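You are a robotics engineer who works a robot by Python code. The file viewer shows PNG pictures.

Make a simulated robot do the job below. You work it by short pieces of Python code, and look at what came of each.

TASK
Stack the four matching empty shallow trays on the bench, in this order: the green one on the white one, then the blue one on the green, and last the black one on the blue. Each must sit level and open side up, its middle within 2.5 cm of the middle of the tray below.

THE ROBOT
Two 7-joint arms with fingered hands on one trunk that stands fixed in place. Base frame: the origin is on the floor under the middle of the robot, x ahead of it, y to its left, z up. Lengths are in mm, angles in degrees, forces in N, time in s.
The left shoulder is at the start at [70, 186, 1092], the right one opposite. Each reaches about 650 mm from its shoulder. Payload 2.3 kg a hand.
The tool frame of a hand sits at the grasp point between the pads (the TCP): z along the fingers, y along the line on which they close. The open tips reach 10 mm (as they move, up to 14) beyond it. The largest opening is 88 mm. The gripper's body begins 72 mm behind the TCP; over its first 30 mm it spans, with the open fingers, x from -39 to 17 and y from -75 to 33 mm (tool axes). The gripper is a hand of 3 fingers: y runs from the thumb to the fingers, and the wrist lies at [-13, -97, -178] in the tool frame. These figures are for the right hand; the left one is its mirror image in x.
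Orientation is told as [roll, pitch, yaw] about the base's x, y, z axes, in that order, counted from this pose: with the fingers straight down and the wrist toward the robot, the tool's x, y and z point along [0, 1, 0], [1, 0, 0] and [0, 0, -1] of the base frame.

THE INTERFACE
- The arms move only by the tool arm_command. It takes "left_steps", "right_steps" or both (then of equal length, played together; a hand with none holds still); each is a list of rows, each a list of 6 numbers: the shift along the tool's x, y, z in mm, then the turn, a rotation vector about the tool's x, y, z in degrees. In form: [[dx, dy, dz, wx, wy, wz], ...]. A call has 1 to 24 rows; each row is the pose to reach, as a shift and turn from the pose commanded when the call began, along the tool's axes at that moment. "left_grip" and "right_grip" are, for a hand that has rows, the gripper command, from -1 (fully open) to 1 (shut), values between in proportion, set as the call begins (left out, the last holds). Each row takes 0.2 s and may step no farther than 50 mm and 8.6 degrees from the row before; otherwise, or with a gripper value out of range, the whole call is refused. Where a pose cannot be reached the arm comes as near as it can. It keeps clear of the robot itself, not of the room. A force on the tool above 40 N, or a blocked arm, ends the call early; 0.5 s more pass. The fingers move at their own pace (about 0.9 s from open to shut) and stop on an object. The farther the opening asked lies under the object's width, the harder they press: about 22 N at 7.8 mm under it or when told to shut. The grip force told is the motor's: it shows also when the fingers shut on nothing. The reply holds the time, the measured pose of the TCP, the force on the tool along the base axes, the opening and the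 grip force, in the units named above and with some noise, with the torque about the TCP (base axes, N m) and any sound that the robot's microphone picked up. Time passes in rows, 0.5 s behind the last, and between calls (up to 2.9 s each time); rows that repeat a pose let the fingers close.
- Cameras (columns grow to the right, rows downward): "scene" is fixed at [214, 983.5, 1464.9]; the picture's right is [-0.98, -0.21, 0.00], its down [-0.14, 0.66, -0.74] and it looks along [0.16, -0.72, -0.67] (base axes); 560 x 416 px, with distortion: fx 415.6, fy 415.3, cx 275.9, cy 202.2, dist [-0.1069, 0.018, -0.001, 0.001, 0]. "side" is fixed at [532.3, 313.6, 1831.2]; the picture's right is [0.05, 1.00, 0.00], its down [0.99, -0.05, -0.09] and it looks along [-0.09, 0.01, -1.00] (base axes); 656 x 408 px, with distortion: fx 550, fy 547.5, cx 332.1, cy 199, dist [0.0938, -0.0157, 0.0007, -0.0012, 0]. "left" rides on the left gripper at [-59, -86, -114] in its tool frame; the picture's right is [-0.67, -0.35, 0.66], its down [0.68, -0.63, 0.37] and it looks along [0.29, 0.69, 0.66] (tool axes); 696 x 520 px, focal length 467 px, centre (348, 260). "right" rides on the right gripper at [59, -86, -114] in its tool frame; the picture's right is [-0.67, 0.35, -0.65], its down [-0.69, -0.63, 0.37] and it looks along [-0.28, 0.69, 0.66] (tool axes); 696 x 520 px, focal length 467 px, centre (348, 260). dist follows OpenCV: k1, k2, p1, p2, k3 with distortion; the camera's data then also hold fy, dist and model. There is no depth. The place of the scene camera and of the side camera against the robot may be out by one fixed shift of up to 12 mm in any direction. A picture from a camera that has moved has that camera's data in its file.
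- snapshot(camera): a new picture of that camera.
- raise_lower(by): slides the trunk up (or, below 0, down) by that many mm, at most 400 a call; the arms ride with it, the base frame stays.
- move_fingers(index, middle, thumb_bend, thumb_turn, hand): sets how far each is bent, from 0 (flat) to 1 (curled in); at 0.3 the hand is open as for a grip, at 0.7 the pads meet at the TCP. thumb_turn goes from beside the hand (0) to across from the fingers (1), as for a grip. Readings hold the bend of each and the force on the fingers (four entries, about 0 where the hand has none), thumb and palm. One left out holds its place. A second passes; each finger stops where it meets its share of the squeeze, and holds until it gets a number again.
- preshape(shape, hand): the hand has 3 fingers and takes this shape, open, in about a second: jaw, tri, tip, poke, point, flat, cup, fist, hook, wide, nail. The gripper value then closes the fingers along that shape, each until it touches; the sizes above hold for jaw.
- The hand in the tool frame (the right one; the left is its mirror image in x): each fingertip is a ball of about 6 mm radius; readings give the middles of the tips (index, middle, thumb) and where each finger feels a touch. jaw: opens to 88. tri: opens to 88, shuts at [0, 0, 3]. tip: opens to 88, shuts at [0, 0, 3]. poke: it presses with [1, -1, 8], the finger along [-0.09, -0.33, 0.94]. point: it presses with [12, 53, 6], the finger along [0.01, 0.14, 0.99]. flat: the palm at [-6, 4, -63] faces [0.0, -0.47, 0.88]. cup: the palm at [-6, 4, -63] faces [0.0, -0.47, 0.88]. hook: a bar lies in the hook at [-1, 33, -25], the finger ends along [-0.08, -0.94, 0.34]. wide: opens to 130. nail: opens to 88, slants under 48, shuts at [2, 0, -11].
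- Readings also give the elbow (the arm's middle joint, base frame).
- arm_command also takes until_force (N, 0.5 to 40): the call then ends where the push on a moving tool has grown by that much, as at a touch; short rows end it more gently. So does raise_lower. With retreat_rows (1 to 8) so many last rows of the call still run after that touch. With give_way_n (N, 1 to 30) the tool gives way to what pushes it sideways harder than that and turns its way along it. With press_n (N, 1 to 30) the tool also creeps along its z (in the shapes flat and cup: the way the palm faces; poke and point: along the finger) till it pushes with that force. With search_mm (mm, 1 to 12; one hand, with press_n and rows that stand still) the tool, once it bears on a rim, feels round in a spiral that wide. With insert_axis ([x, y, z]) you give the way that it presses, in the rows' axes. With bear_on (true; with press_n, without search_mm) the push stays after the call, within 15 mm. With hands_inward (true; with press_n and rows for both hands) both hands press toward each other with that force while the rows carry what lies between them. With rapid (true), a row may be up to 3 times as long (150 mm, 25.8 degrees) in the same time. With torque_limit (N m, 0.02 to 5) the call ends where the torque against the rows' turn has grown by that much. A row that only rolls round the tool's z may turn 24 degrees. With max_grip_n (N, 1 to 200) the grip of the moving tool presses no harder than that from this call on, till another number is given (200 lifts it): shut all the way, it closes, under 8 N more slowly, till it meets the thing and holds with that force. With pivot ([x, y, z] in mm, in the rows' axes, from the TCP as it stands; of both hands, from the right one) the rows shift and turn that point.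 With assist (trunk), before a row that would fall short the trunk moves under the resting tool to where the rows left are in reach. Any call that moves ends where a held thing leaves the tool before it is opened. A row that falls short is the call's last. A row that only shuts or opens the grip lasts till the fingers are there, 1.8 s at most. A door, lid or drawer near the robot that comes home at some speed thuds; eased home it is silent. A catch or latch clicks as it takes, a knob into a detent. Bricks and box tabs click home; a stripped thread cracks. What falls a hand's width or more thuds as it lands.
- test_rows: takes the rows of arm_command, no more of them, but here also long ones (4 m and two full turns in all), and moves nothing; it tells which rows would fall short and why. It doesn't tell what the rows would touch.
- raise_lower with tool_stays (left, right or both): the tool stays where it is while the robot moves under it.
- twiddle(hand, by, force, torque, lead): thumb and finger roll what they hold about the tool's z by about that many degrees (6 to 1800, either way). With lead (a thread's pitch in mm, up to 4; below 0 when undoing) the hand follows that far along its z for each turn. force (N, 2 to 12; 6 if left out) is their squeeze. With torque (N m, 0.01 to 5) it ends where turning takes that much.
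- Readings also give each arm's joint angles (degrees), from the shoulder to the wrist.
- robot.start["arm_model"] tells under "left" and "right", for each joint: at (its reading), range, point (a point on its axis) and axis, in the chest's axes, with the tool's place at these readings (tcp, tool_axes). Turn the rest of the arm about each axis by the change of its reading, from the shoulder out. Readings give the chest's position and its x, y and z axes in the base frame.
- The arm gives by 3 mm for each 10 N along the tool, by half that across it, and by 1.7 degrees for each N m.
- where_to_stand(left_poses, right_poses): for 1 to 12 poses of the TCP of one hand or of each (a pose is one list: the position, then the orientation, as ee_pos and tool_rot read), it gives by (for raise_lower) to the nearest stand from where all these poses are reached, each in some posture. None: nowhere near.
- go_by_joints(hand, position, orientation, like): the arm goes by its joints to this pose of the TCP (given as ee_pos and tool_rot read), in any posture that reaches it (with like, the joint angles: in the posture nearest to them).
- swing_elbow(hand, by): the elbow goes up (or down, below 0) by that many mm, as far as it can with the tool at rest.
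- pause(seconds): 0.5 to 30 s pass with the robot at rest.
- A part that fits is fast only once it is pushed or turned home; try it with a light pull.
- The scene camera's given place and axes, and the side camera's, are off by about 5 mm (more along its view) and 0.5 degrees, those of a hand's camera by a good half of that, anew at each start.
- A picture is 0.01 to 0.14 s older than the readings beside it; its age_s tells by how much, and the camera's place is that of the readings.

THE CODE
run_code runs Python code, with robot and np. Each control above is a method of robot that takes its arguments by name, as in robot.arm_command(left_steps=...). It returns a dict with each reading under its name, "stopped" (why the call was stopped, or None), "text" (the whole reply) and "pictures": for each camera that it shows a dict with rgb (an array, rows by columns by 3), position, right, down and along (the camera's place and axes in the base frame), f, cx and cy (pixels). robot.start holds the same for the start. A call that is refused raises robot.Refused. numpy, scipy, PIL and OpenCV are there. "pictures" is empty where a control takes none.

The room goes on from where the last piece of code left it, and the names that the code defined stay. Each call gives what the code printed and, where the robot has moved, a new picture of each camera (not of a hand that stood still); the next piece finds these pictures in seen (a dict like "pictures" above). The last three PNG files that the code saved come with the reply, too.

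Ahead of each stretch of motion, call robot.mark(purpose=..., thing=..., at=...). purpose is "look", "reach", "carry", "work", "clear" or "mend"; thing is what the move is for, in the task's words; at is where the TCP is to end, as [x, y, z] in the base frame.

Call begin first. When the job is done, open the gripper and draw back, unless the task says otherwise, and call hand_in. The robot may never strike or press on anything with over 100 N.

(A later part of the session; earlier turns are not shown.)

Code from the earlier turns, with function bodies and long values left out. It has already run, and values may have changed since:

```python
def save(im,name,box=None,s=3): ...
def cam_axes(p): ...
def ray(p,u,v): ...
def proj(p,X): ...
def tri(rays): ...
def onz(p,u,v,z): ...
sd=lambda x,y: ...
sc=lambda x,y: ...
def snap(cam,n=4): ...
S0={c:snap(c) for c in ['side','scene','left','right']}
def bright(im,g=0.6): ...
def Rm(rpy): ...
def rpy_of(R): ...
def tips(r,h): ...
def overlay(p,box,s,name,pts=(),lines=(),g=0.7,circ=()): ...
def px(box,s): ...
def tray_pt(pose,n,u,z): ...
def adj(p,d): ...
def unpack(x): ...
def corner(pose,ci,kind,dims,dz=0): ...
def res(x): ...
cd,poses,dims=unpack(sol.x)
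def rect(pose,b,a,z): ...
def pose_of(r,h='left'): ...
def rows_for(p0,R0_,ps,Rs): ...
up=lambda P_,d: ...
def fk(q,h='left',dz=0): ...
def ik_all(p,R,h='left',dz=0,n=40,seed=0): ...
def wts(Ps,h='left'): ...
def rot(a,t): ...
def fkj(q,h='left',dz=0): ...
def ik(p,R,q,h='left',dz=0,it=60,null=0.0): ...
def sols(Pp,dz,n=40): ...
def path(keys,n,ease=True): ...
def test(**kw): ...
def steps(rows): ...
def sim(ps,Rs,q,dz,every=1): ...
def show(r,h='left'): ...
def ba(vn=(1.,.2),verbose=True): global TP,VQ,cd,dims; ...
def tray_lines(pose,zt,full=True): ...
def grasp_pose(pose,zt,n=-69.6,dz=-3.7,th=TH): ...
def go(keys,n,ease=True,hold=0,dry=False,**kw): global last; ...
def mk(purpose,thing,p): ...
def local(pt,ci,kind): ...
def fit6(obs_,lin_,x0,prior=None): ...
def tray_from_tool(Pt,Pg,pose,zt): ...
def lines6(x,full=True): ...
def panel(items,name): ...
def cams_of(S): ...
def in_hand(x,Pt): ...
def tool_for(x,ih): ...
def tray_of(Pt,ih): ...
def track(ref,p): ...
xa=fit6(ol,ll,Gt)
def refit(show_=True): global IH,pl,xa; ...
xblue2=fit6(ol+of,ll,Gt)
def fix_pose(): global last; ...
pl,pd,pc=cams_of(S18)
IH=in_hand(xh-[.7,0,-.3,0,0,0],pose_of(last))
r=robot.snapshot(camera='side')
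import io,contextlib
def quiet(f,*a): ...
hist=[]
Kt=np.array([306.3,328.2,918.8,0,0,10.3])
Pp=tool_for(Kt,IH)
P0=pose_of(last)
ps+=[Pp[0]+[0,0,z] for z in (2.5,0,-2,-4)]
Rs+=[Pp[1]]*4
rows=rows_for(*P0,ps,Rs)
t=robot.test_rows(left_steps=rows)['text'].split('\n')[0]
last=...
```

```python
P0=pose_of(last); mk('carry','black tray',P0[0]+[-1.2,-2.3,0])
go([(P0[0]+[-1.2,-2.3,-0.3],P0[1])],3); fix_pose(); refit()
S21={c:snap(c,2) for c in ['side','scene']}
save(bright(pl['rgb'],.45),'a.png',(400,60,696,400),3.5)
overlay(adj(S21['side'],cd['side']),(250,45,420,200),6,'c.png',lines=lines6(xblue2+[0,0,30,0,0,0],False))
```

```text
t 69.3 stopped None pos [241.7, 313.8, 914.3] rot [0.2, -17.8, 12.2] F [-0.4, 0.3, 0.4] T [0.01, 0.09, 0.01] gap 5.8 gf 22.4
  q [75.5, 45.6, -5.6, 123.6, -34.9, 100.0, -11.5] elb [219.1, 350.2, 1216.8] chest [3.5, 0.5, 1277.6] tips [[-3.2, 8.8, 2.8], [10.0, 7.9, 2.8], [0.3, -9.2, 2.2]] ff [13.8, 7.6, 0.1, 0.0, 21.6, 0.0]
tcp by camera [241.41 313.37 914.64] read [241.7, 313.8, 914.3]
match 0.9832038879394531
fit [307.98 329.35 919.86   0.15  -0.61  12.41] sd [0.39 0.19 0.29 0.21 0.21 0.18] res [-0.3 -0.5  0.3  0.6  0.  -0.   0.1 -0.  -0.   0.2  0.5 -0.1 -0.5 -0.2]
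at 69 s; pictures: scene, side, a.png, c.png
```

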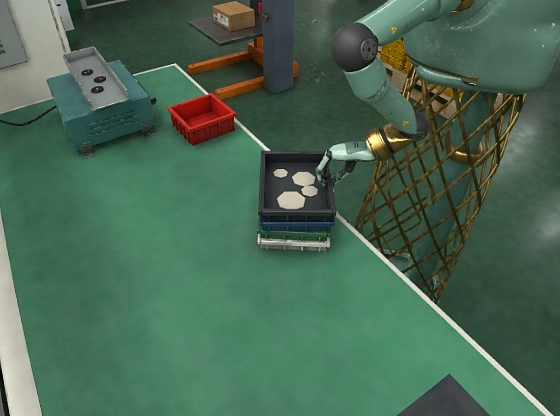

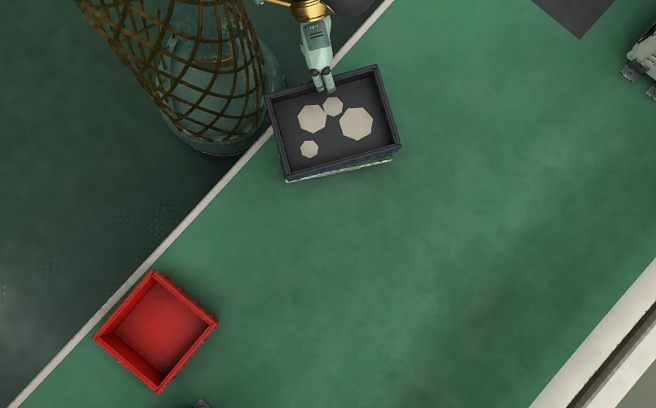

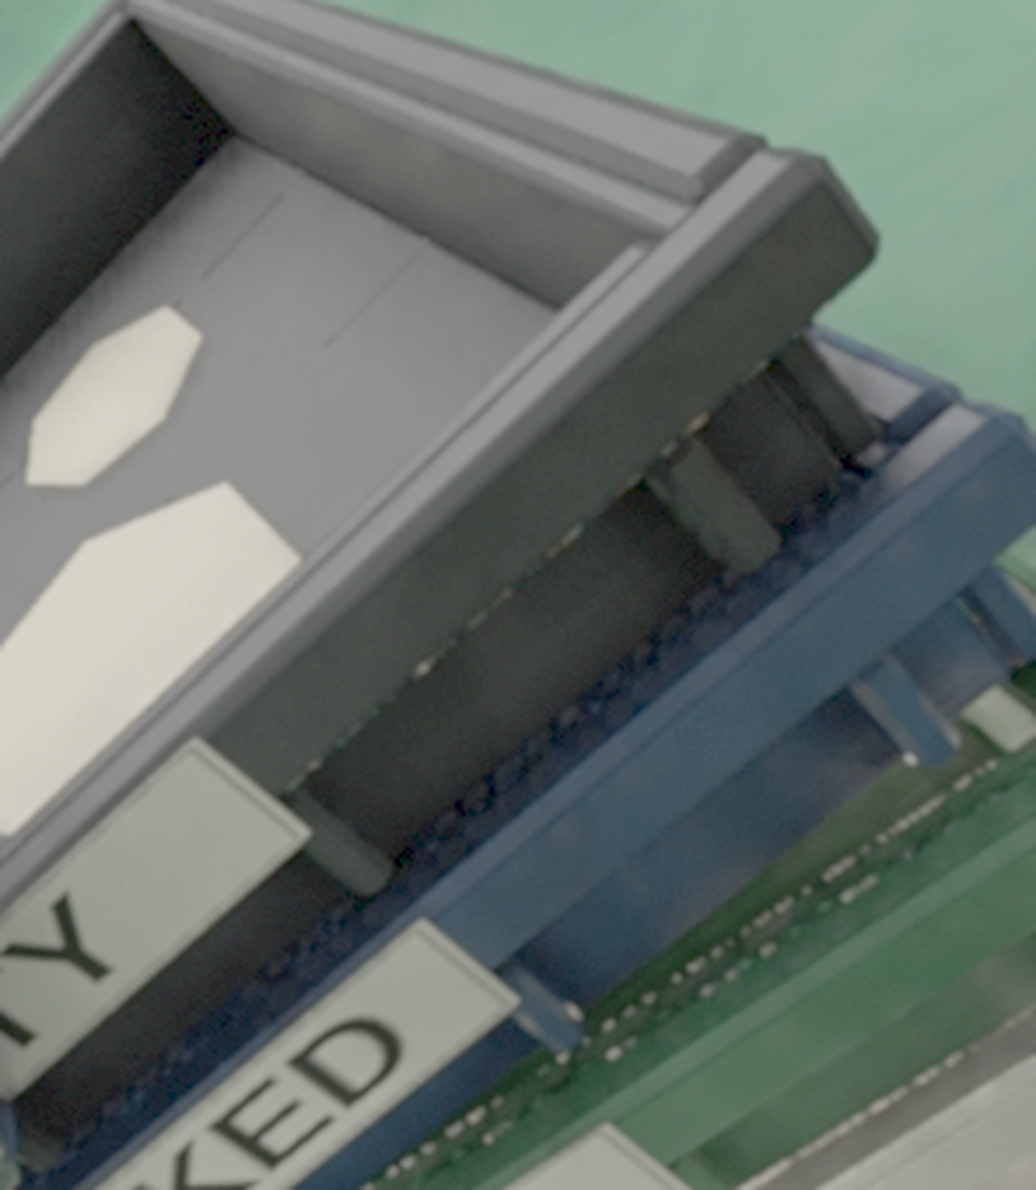

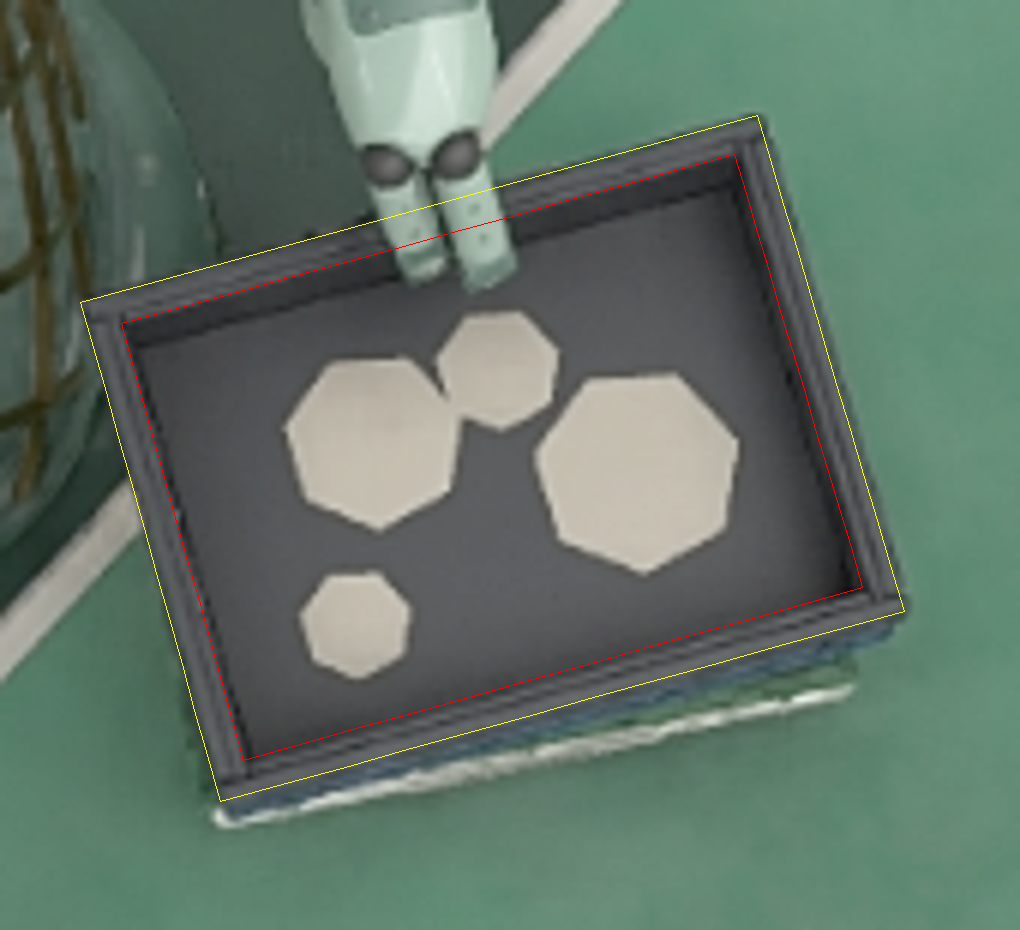

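```python
P0=pose_of(last); end=np.array([255,430,1045.])
mk('clear','black tray',end)
ps,Rs=path([P0,(P0[0]+[0,0,25],P0[1]),(P0[0]+[3,12,58],P0[1]),(end,Rm([0,-10,10]))],10)
rows=[[0.]*6]*4+rows_for(*P0,ps,Rs); print(np.array(ps).round(0),steps(rows))
t=robot.test_rows(left_steps=rows)['text'].split('\n')[0]; print(t)
if t.startswith('every'):
    last=robot.arm_command(left_steps=rows,left_grip=0.2); show(last); print([l for l in last['text'].split('\n') if not l.startswith(('left','right','time','chest','trunk'))])
S22={c:snap(c,4) for c in ['side','scene','left']}; pl,pd,pc=cams_of(S22)
xs=[np.array([307.0,326.2,829.6,0,0,8.9]),np.array([306.5,326.7,859.5,0,0,8.4]),np.array([306.4,328.6,889.2,0,0,12.2]),np.array([307,329.2,919,0,0,12.3])]
overlay(pc,(245,135,350,260),8,'b.png',lines=[lines6(xs[3],False)[0],lines6(xs[3],False)[1]]+[(lines6(x,False)[1][0][1:3],(0,255,255)) for x in xs[:3]])
overlay(pd,(250,45,420,200),6,'c.png',lines=lines6(xs[3],False))
d=np.abs(S22['side']['rgb'].astype(float)-S0['side']['rgb']).max(2)
save(np.clip(d*4,0,255).astype(np.uint8),'a.png',None,1.6)
```

```text
[[ 241.  313.  924.]
 [ 241.  313.  940.]
 [ 243.  319.  960.]
 [ 245.  330.  979.]
 [ 247.  344.  997.]
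 [ 249.  362. 1014.]
 [ 251.  383. 1027.]
 [ 253.  402. 1037.]
 [ 254.  419. 1042.]
 [ 255.  430. 1045.]] (np.float64(24.7), np.float64(1.8))
every row is in reach
t 73.7 stopped None pos [254.0, 431.1, 1042.7] rot [0.2, -9.8, 10.4] F [0.1, -0.3, 0.9] T [-0.04, -0.03, -0.07] gap 35.3 gf 0.0
  q [118.2, 31.3, -64.6, 123.4, -61.1, 83.2, 27.3] elb [235.8, 324.6, 1353.5] chest [4.0, 1.1, 1277.2] tips [[-5.2, 22.7, 3.2], [10.8, 23.6, 3.9], [0.3, -25.0, 1.5]] ff [0.0, 0.1, 0.0, 0.0, 0.0, 0.1]
[]
at 74 s; pictures: scene, left, side, b.png, c.png, a.png
```

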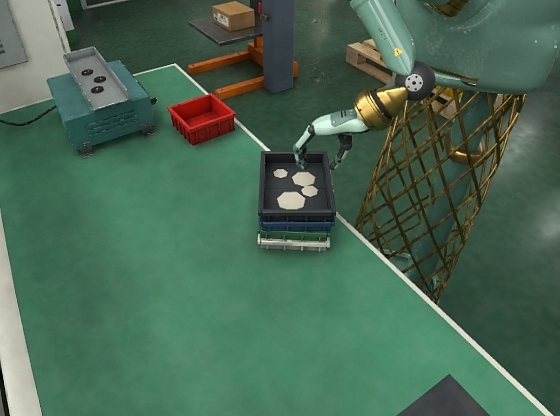

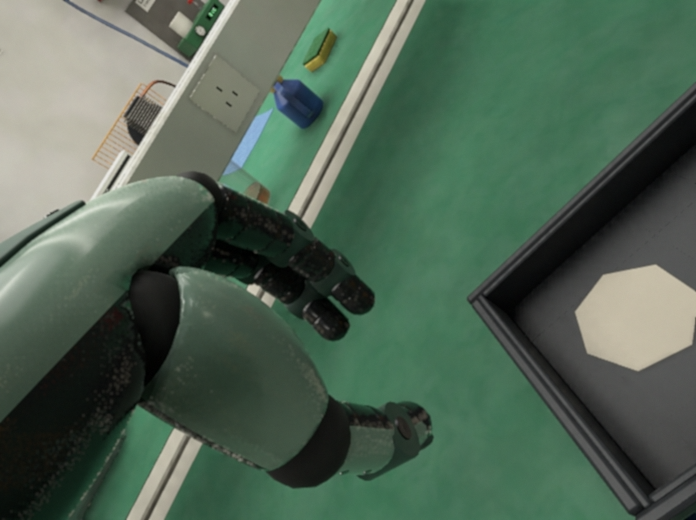

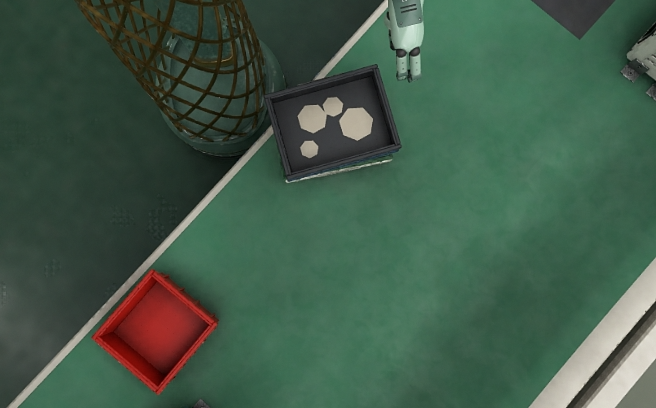

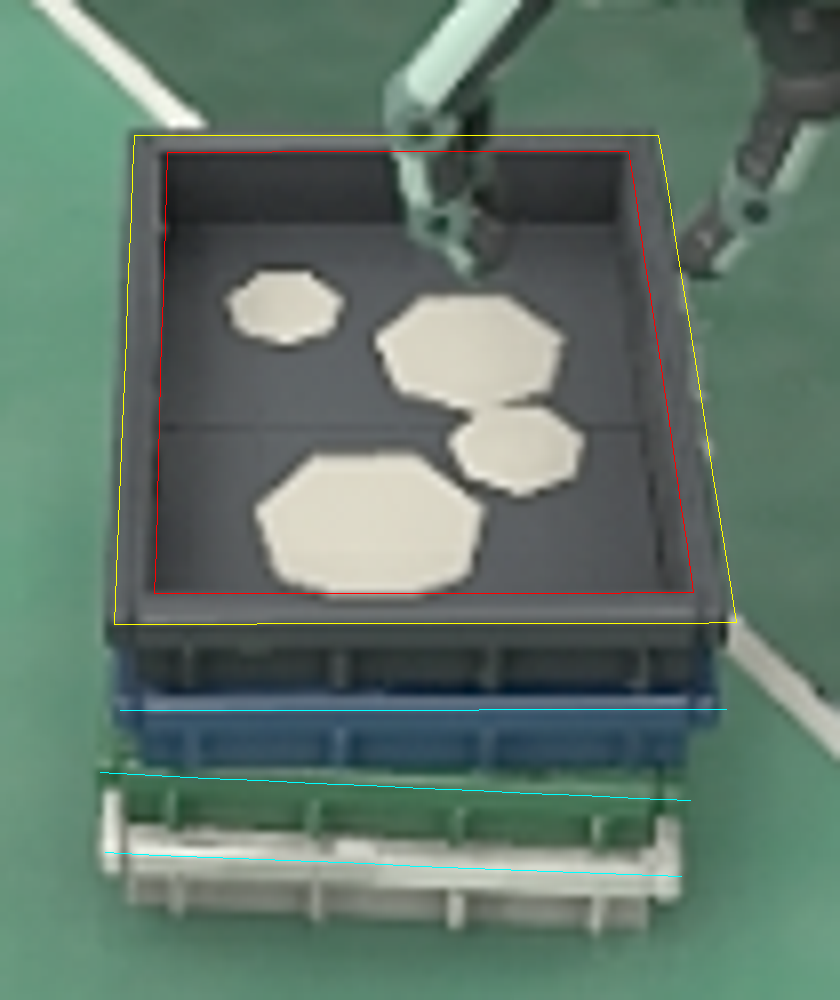

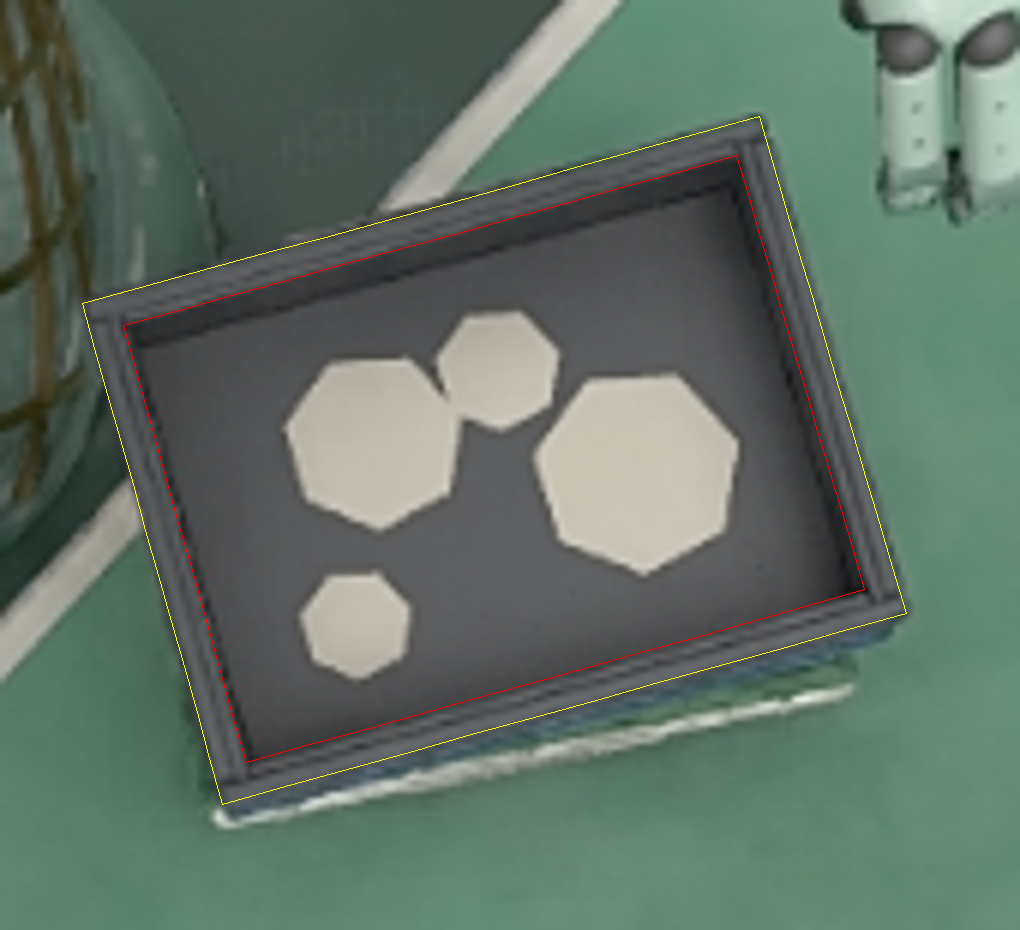

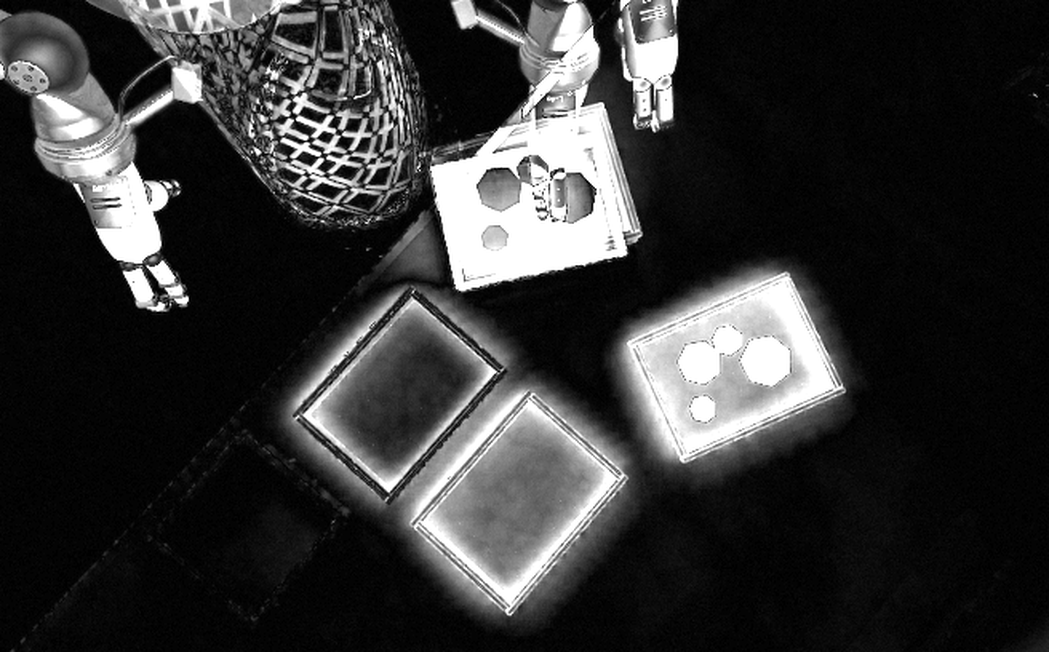

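```python
mk('clear','black tray',last['left_ee_pos'])
last=robot.arm_command(left_steps=[[0.]*6],left_grip=-1); show(last)
S23=snap('side',4)
print('change over the stack',np.abs(S23['rgb'][90:185,262:385].astype(float)-S22['side']['rgb'][90:185,262:385]).mean())
```

```text
t 75.0 stopped None pos [253.9, 431.1, 1042.6] rot [0.3, -9.8, 10.4] F [-0.5, -0.2, 0.1] T [-0.04, -0.04, 0.01] gap 88.0 gf 0.0
  q [118.2, 31.3, -64.5, 123.5, -61.0, 83.3, 27.2] elb [235.8, 324.6, 1353.5] chest [3.9, 1.1, 1277.2] tips [[-5.0, 48.9, 1.9], [9.9, 49.8, 3.6], [-0.1, -49.7, 1.0]] ff [0.1, 0.0, 0.1, 0.0, 0.0, 0.0]
change over the stack 0.5652260733133647
at 75 s; pictures: scene, left, side
```

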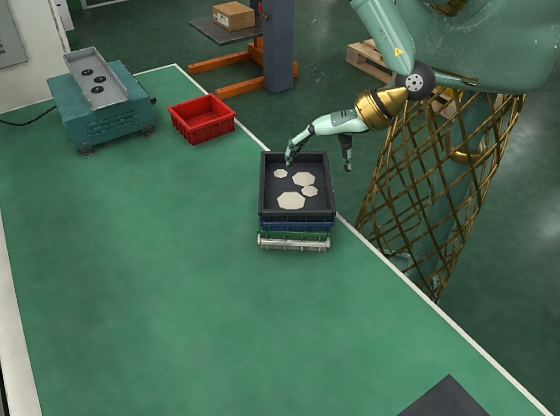

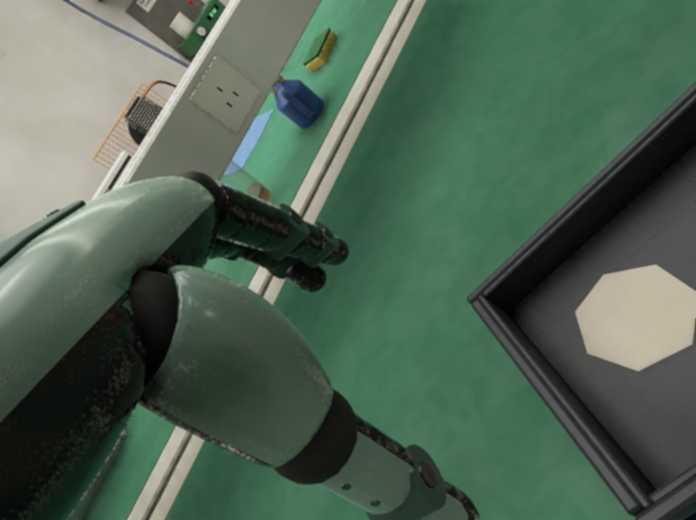

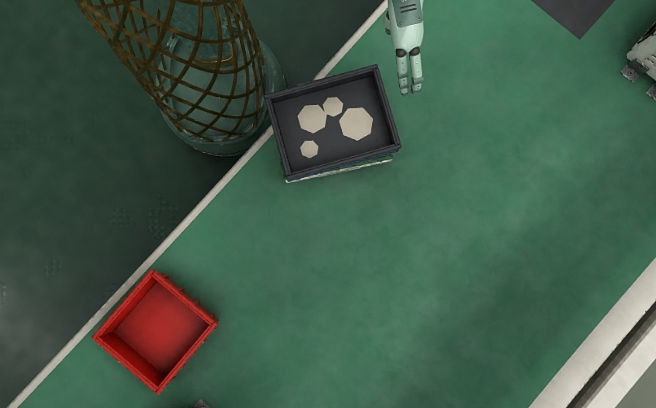

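Request:
hand_in()

```text
Handed in.
```

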